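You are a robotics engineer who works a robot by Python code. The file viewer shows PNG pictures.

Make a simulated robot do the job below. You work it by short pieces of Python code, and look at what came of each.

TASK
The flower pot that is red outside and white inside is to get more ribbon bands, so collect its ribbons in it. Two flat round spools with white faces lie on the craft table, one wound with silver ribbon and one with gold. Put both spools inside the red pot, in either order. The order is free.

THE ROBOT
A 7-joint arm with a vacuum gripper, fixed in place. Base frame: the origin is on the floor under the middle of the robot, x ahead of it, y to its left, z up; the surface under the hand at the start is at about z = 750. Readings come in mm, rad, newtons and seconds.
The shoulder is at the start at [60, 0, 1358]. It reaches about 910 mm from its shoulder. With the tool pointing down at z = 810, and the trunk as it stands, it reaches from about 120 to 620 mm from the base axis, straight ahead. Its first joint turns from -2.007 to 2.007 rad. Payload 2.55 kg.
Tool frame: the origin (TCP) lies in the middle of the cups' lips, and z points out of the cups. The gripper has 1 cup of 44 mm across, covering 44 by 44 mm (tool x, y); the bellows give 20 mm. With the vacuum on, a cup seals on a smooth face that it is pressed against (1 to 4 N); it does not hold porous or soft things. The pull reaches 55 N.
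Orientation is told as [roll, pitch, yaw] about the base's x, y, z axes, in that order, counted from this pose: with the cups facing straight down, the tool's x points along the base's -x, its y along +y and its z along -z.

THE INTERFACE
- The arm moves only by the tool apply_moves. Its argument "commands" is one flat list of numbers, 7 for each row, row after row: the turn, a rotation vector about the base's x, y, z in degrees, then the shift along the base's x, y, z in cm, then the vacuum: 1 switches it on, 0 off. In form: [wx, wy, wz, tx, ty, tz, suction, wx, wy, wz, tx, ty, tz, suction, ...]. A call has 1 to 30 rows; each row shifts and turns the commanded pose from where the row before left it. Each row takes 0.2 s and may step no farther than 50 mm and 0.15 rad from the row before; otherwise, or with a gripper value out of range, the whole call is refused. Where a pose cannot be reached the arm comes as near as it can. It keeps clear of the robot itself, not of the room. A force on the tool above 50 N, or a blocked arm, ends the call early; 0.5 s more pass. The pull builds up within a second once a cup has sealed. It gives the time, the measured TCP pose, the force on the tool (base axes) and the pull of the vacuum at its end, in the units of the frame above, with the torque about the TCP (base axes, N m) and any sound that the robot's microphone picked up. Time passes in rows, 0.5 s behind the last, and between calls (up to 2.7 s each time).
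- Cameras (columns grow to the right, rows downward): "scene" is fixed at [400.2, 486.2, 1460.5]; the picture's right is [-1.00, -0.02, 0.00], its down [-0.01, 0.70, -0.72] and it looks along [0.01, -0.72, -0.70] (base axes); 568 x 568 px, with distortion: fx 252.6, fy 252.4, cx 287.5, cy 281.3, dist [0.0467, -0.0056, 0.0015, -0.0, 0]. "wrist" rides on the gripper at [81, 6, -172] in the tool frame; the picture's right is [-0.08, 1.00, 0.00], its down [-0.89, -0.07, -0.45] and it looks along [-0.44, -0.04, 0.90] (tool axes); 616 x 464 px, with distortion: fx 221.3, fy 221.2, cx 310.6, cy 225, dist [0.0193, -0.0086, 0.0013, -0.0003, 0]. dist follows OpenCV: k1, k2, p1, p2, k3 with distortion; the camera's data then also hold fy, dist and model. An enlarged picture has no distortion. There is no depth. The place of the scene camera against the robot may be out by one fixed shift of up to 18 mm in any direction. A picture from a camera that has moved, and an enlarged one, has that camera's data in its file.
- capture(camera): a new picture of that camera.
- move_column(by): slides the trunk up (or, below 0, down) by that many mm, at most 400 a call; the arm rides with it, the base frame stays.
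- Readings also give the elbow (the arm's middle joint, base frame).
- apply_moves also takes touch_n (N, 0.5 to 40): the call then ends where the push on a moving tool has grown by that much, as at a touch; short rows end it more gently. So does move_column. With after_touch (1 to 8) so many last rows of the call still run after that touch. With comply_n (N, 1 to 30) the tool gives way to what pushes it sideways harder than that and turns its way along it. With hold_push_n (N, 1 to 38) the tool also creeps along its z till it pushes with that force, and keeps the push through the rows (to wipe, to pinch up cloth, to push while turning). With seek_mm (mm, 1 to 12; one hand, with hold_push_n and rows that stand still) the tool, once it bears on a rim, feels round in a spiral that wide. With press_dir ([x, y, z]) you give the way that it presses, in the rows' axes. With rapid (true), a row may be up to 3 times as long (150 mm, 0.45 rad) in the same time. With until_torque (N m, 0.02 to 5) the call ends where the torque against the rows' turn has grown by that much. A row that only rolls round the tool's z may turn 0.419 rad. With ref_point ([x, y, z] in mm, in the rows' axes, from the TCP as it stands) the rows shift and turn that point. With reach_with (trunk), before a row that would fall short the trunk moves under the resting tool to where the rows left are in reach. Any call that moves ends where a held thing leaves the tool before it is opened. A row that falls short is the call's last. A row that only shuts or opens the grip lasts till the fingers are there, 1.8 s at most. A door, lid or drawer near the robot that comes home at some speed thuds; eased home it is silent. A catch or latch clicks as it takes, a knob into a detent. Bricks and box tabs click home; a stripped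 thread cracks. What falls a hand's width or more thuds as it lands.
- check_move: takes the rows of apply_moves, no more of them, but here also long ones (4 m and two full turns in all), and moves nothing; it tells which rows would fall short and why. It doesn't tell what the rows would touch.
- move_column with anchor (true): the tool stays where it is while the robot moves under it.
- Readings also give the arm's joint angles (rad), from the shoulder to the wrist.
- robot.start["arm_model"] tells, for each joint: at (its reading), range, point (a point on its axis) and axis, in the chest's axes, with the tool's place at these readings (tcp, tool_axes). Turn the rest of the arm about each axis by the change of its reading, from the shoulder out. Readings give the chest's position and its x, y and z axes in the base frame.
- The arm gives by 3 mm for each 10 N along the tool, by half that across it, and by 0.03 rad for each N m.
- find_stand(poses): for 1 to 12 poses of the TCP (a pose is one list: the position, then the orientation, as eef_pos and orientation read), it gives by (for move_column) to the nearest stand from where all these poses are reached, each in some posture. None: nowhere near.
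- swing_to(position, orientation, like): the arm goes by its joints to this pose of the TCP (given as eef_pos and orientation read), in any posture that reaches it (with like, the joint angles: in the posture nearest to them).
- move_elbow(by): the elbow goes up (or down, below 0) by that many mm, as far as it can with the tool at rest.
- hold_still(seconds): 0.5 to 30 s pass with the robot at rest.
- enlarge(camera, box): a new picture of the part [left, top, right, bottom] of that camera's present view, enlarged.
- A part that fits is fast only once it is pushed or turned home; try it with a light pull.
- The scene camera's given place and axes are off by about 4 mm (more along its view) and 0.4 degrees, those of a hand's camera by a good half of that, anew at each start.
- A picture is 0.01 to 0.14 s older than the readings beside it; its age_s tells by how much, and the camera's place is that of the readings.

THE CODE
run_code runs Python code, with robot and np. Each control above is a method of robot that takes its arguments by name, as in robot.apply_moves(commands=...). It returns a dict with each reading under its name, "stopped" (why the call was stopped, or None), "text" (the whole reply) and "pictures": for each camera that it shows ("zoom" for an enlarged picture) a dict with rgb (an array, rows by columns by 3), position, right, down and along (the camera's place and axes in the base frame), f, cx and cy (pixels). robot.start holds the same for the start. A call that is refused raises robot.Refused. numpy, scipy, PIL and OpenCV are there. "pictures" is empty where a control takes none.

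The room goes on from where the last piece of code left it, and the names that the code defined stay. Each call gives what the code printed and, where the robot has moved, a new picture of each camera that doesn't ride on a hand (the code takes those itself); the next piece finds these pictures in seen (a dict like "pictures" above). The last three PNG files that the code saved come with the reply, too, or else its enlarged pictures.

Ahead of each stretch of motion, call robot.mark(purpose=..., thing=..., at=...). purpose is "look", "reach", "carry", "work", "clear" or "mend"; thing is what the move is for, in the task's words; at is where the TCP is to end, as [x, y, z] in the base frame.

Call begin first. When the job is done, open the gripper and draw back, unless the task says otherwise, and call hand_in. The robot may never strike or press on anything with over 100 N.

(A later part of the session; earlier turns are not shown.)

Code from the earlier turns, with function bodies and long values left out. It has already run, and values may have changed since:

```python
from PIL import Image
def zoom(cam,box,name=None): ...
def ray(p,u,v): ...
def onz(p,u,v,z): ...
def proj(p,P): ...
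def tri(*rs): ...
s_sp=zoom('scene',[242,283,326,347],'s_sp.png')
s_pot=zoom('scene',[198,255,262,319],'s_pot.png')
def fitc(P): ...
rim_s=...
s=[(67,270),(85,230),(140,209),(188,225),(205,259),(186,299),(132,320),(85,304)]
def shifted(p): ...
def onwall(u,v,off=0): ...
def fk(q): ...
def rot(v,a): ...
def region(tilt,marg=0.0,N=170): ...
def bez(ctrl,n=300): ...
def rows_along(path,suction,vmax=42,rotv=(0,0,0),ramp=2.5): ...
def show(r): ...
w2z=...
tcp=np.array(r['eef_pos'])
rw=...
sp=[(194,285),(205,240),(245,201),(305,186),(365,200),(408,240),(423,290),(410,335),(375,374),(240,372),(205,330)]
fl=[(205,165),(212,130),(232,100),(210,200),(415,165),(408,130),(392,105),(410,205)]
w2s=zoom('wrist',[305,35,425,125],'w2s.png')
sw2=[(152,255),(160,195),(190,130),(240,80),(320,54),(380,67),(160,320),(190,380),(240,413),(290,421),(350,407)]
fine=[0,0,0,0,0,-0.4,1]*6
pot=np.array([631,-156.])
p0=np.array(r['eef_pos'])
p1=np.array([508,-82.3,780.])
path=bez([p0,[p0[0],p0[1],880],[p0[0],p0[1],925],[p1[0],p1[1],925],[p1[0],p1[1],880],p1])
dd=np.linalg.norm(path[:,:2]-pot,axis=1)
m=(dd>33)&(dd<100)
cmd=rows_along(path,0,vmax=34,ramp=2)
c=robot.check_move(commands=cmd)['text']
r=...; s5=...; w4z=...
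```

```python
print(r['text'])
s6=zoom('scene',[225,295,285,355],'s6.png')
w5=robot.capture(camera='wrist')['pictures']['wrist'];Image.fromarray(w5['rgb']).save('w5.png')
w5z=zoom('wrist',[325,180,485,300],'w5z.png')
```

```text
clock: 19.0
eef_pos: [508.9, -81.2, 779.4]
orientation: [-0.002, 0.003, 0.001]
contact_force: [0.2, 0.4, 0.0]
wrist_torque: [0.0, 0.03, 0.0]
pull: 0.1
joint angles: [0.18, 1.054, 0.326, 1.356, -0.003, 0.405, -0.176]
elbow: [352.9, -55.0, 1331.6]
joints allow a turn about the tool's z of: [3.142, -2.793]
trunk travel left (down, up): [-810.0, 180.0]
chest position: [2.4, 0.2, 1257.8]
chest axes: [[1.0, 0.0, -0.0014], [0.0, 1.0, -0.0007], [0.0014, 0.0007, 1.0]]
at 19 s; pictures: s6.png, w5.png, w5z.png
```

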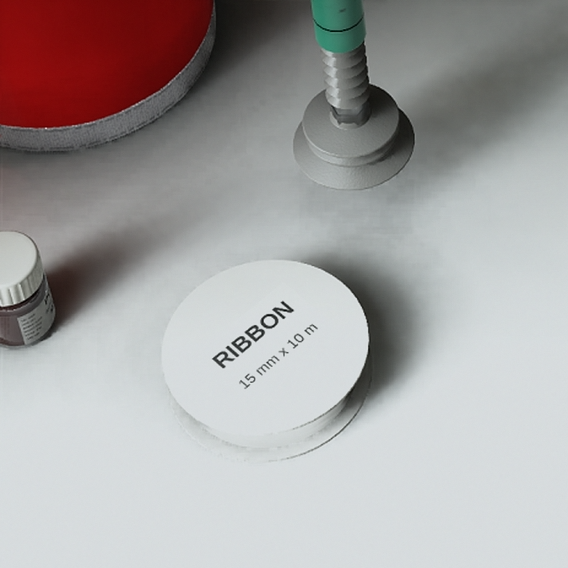

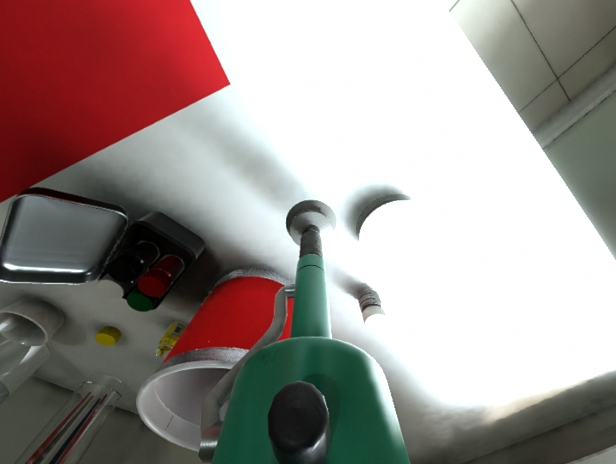

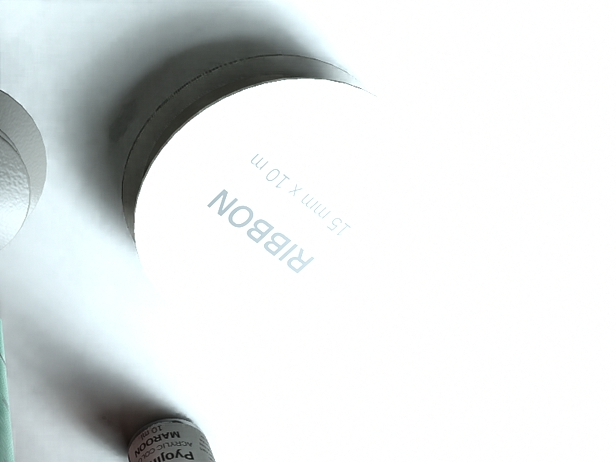

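```python
tcp=np.array(r['eef_pos'])
ss=[(161,355),(175,309),(215,275),(275,260),(330,274),(360,303),(369,338),(355,383),(315,418),(255,434),(205,424),(172,393)]
print('silver scene',fitc(np.array([onz(shifted(s6),*q,768) for q in ss])))
ls=[(293,145),(303,172),(330,187),(352,189),(385,181),(408,161),(415,138),(408,117),(298,126)]
print('lip scene',fitc(np.array([onz(shifted(s6),*q,tcp[2]) for q in ls])),tcp)
ws=[(135,235),(139,190),(165,143),(205,110),(250,87),(300,78),(345,83),(372,93),(142,265)]
print('silver wrist',fitc(np.array([onz(w5z,*q,768) for q in ws])))
lw=[(214,282),(226,238),(262,204),(310,191),(360,203),(397,238),(410,285),(399,325),(225,323)]
print('lip wrist',fitc(np.array([onz(w4z,*q,tcp[2]) for q in lw])))
print('jar',onz(shifted(s5),160,458,785))
```

```text
silver scene (array([530.4,  -0.7]), np.float64(35.9), np.float64(0.18))
lip scene (array([505.9, -82. ]), np.float64(22.3), np.float64(0.11)) [508.9 -81.2 779.4]
silver wrist (array([535.7,  -1.1]), np.float64(35.5), np.float64(0.16))
lip wrist (array([511.9, -81. ]), np.float64(22.3), np.float64(0.18))
jar [622.19802991 -21.86636734 785.        ]
at 19 s; pictures: none, as the robot has not moved
```

```python
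robot.mark(purpose='reach',thing='silver ribbon spool',at=[532.5,-0.6,768])
p0=np.array(r['eef_pos']);p1=np.array([532.5,-0.6,779.])
r=robot.apply_moves(commands=rows_along(bez([p0,p0+[3,10,25],p1+[-1,-4,25],p1]),0,vmax=32,ramp=2));show(r)
s7=zoom('scene',[225,295,285,355],'s7.png')
```

```text
{'stopped': None, 'clock': 21.3, 'eef_pos': [532.4, 0.6, 780.1], 'orientation': [-0.002, 0.003, 0.001], 'contact_force': [-0.4, 1.0, 0.1], 'wrist_torque': [-0.01, 0.02, 0.01], 'pull': 0.0, 'joint angles': [0.002, 1.089, 0.305, 1.295, -0.003, 0.452, 0.0], 'chest position': [2.5, 1.3, 1257.9]} []
at 21 s; pictures: scene, s7.png
```

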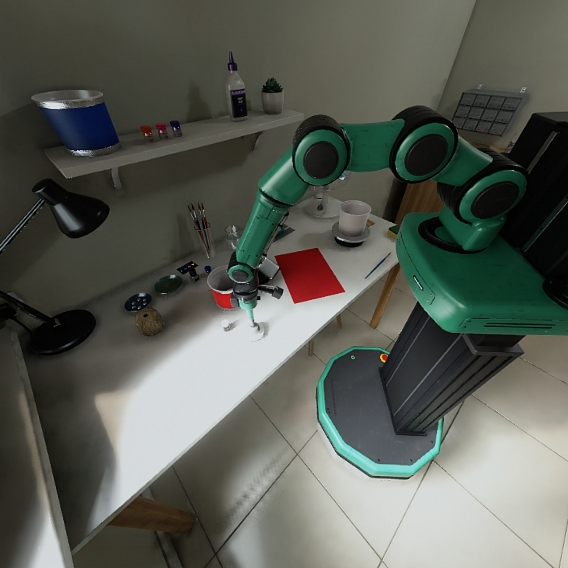

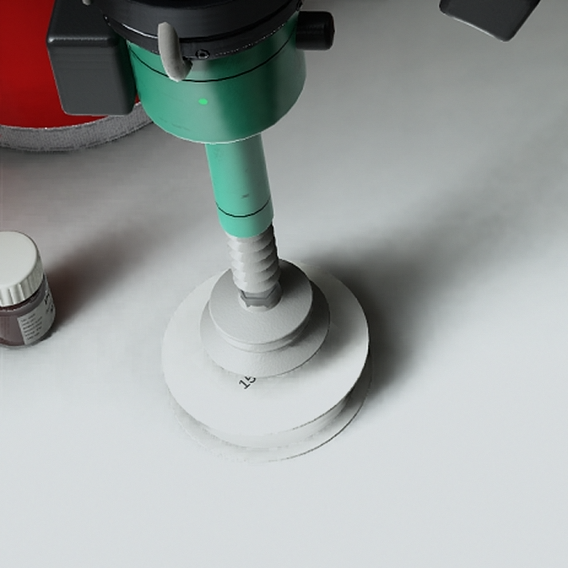

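```python
r=robot.apply_moves(commands=[0,0,0,0,0,-0.4,1]*6,touch_n=3);show(r)
if r['pull']>40:
    p0=np.array(r['eef_pos']);p1=np.array([623,-155.5,905.]);d=p1-p0
    path=bez([p0,p0+[0,0,120],[p0[0],p0[1],915],[p0[0]+.35*d[0],p0[1]+.35*d[1],915],p1])
    m=np.linalg.norm(path[:,:2]-pot,axis=1)<120;print('lowest near pot',path[m,2].min())
    cmd=rows_along(path,1,vmax=40)
    c=robot.check_move(commands=cmd)['text'];print(c)
    if 'every row' in c and path[m,2].min()>895:
        robot.mark(purpose='carry',thing='silver ribbon spool',at=[623,-156,790])
        r=robot.apply_moves(commands=cmd);show(r)
w6z=zoom('wrist',[200,120,420,285],'w6z.png')
s8=zoom('scene',[180,230,290,340],'s8.png')
```

```text
{'stopped': "stopped in row 3: the force on the tool changed by as much as was asked; the commanded pose now lies on the row's line, as far along as the tool got", 'clock': 22.4, 'eef_pos': [530.1, -0.1, 775.8], 'orientation': [-0.003, 0.0, -0.001], 'contact_force': [0.5, -0.5, 0.2], 'wrist_torque': [0.0, 0.0, 0.01], 'pull': 54.9, 'joint angles': [0.0, 1.112, 0.302, 1.274, -0.005, 0.457, 0.002], 'chest position': [-3.2, 0.6, 1257.1]} []
lowest near pot 905.0
every row is in reach
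{'stopped': None, 'clock': 24.8, 'eef_pos': [621.7, -155.6, 906.3], 'orientation': [-0.003, 0.0, 0.001], 'contact_force': [-0.3, 0.2, -0.6], 'wrist_torque': [0.0, 0.01, -0.01], 'pull': 55.1, 'joint angles': [0.271, 1.206, 0.063, 0.904, -0.003, 0.972, -0.269], 'chest position': [-3.8, 0.6, 1258.3]} []
at 25 s; pictures: scene, w6z.png, s8.png
```

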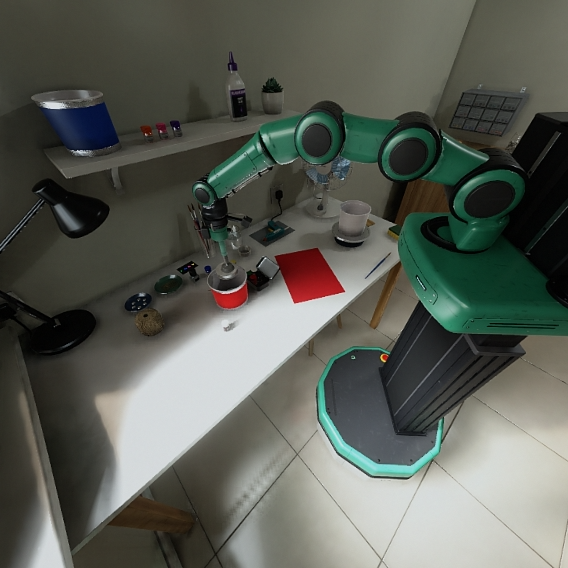

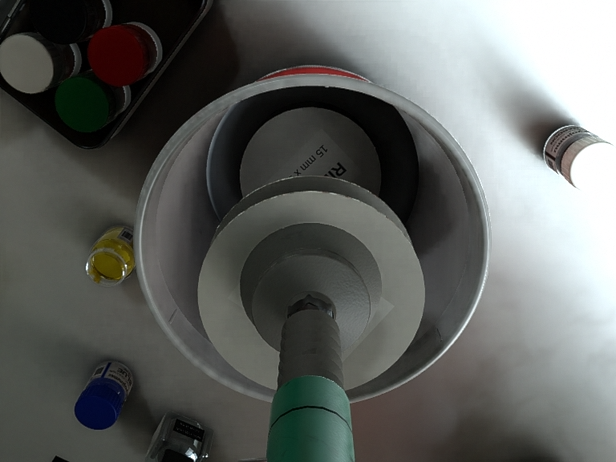

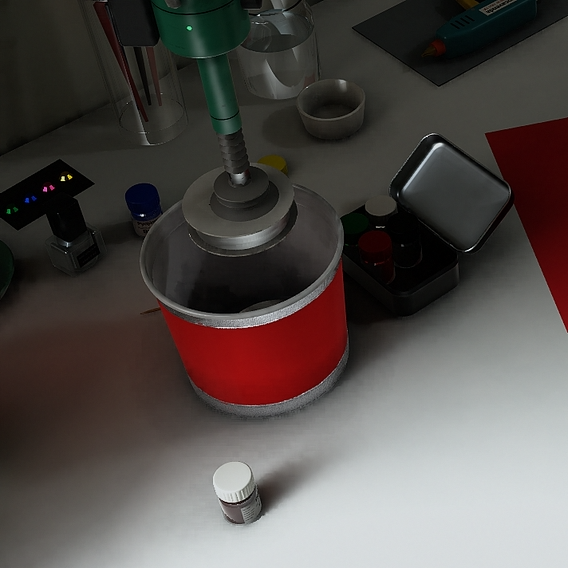

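```python
p0=np.array(r['eef_pos']);p1=np.array([623,-156,805.])
cmd=rows_along(bez([p0,p1]),1,vmax=30,ramp=2)
c=robot.check_move(commands=cmd+fine)['text'];print(c)
if 'every row' in c:
    r=robot.apply_moves(commands=cmd);show(r)
    if not r['stopped'] and abs(r['contact_force'][2])<2:
        r=robot.apply_moves(commands=fine,touch_n=3);show(r)
    w7z=zoom('wrist',[190,130,430,330],'w7z.png')
    s9=zoom('scene',[180,230,270,320],'s9.png')
```

```text
every row is in reach
{'stopped': None, 'clock': 27.2, 'eef_pos': [625.3, -156.1, 804.2], 'orientation': [-0.001, -0.003, 0.0], 'contact_force': [0.0, 0.3, -1.1], 'wrist_torque': [0.04, 0.04, -0.01], 'pull': 55.0, 'joint angles': [0.269, 1.506, 0.035, 0.677, -0.002, 0.922, -0.271], 'chest position': [-3.6, 0.5, 1258.3]} []
{'stopped': "stopped in row 5: the force on the tool changed by as much as was asked; the commanded pose now lies on the row's line, as far along as the tool got", 'clock': 28.8, 'eef_pos': [625.7, -156.2, 790.4], 'orientation': [-0.001, -0.003, -0.001], 'contact_force': [0.8, -0.9, 0.7], 'wrist_torque': [0.0, 0.02, 0.04], 'pull': 55.3, 'joint angles': [0.271, 1.571, 0.016, 0.62, 0.0, 0.935, -0.271], 'chest position': [-3.8, 0.5, 1258.3]} []
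at 29 s; pictures: scene, w7z.png, s9.png
```

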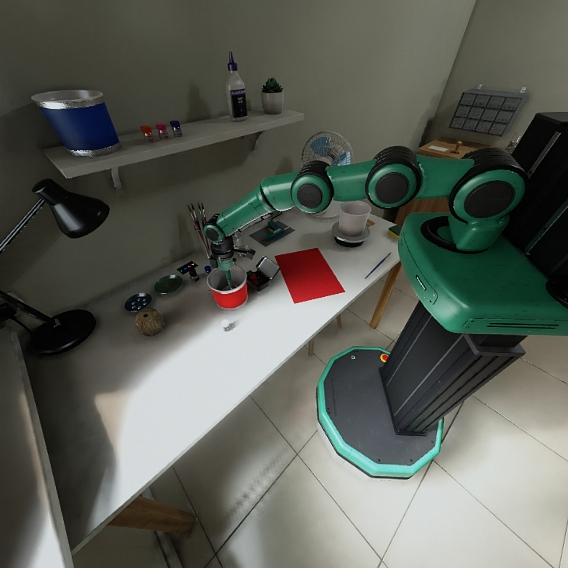

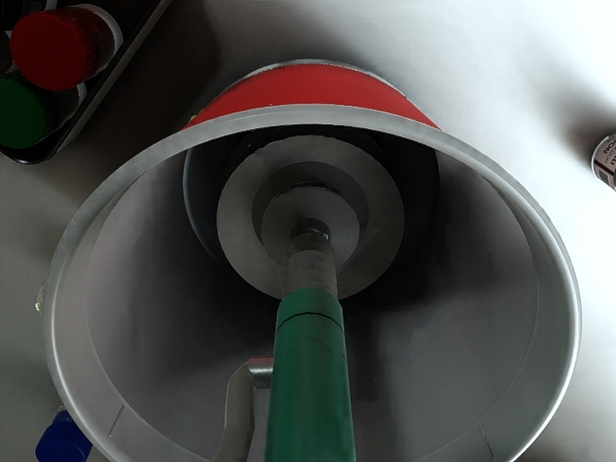

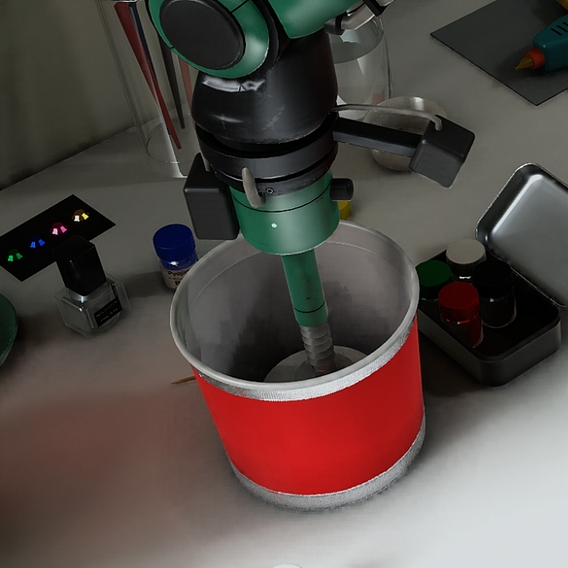

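```python
p1=np.array([585,-145,965.])
robot.mark(purpose='clear',thing='silver ribbon spool',at=list(p1))
r=robot.apply_moves(commands=[0,0,0,0,0,0,0]);show(r)
p0=np.array(r['eef_pos'])
path=bez([p0,[p0[0],p0[1],880],[p0[0]-4,p0[1]+1,920],p1])
cmd=rows_along(path,0,vmax=38,ramp=2)
c=robot.check_move(commands=cmd)['text'];print(c)
if r['pull']<2 and 'every row' in c:
    r=robot.apply_moves(commands=cmd);show(r)
w8z=zoom('wrist',[210,125,400,268],'w8z.png')
s10=zoom('scene',[195,235,335,355],'s10.png')
```

```text
{'stopped': None, 'clock': 30.1, 'eef_pos': [625.8, -156.7, 790.1], 'orientation': [-0.002, -0.003, -0.001], 'contact_force': [0.1, -0.2, 0.0], 'wrist_torque': [0.0, 0.02, 0.02], 'pull': 0.1, 'joint angles': [0.271, 1.52, 0.044, 0.672, -0.002, 0.899, -0.271], 'chest position': [2.3, 0.2, 1257.6]} []
every row is in reach
{'stopped': None, 'clock': 32.1, 'eef_pos': [584.2, -145.1, 965.1], 'orientation': [-0.002, -0.003, -0.001], 'contact_force': [-0.4, 0.9, -0.6], 'wrist_torque': [0.02, 0.01, 0.0], 'pull': 0.0, 'joint angles': [0.269, 0.862, 0.175, 1.213, -0.002, 0.887, -0.269], 'chest position': [2.2, 0.3, 1257.6]} []
at 32 s; pictures: scene, w8z.png, s10.png
```

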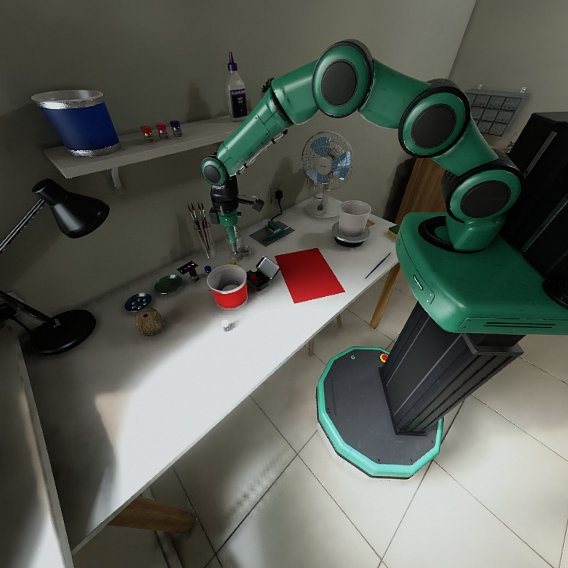

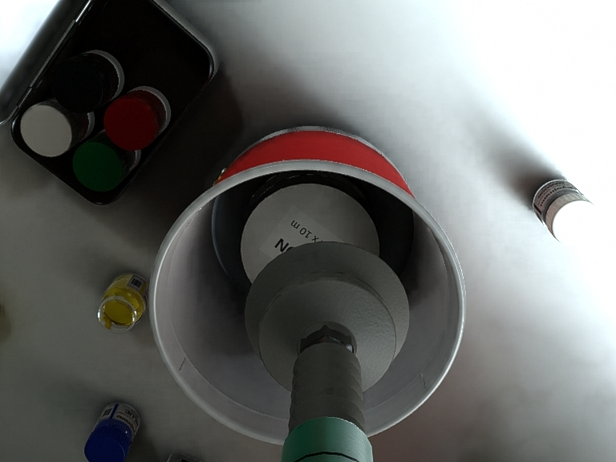

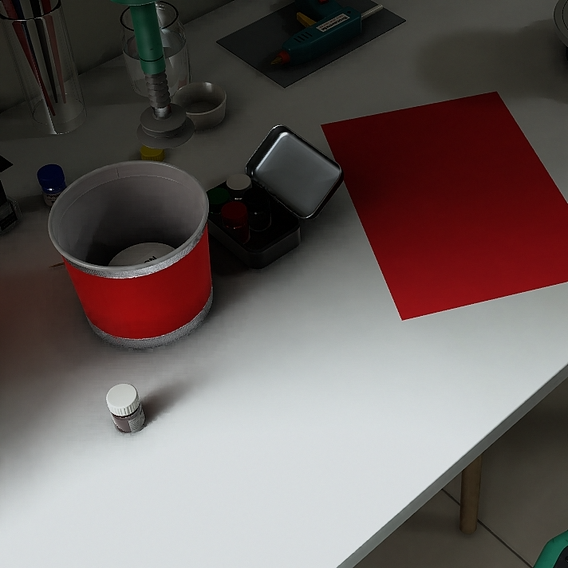

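Request:
hand_in()

```text
Handed in.
```

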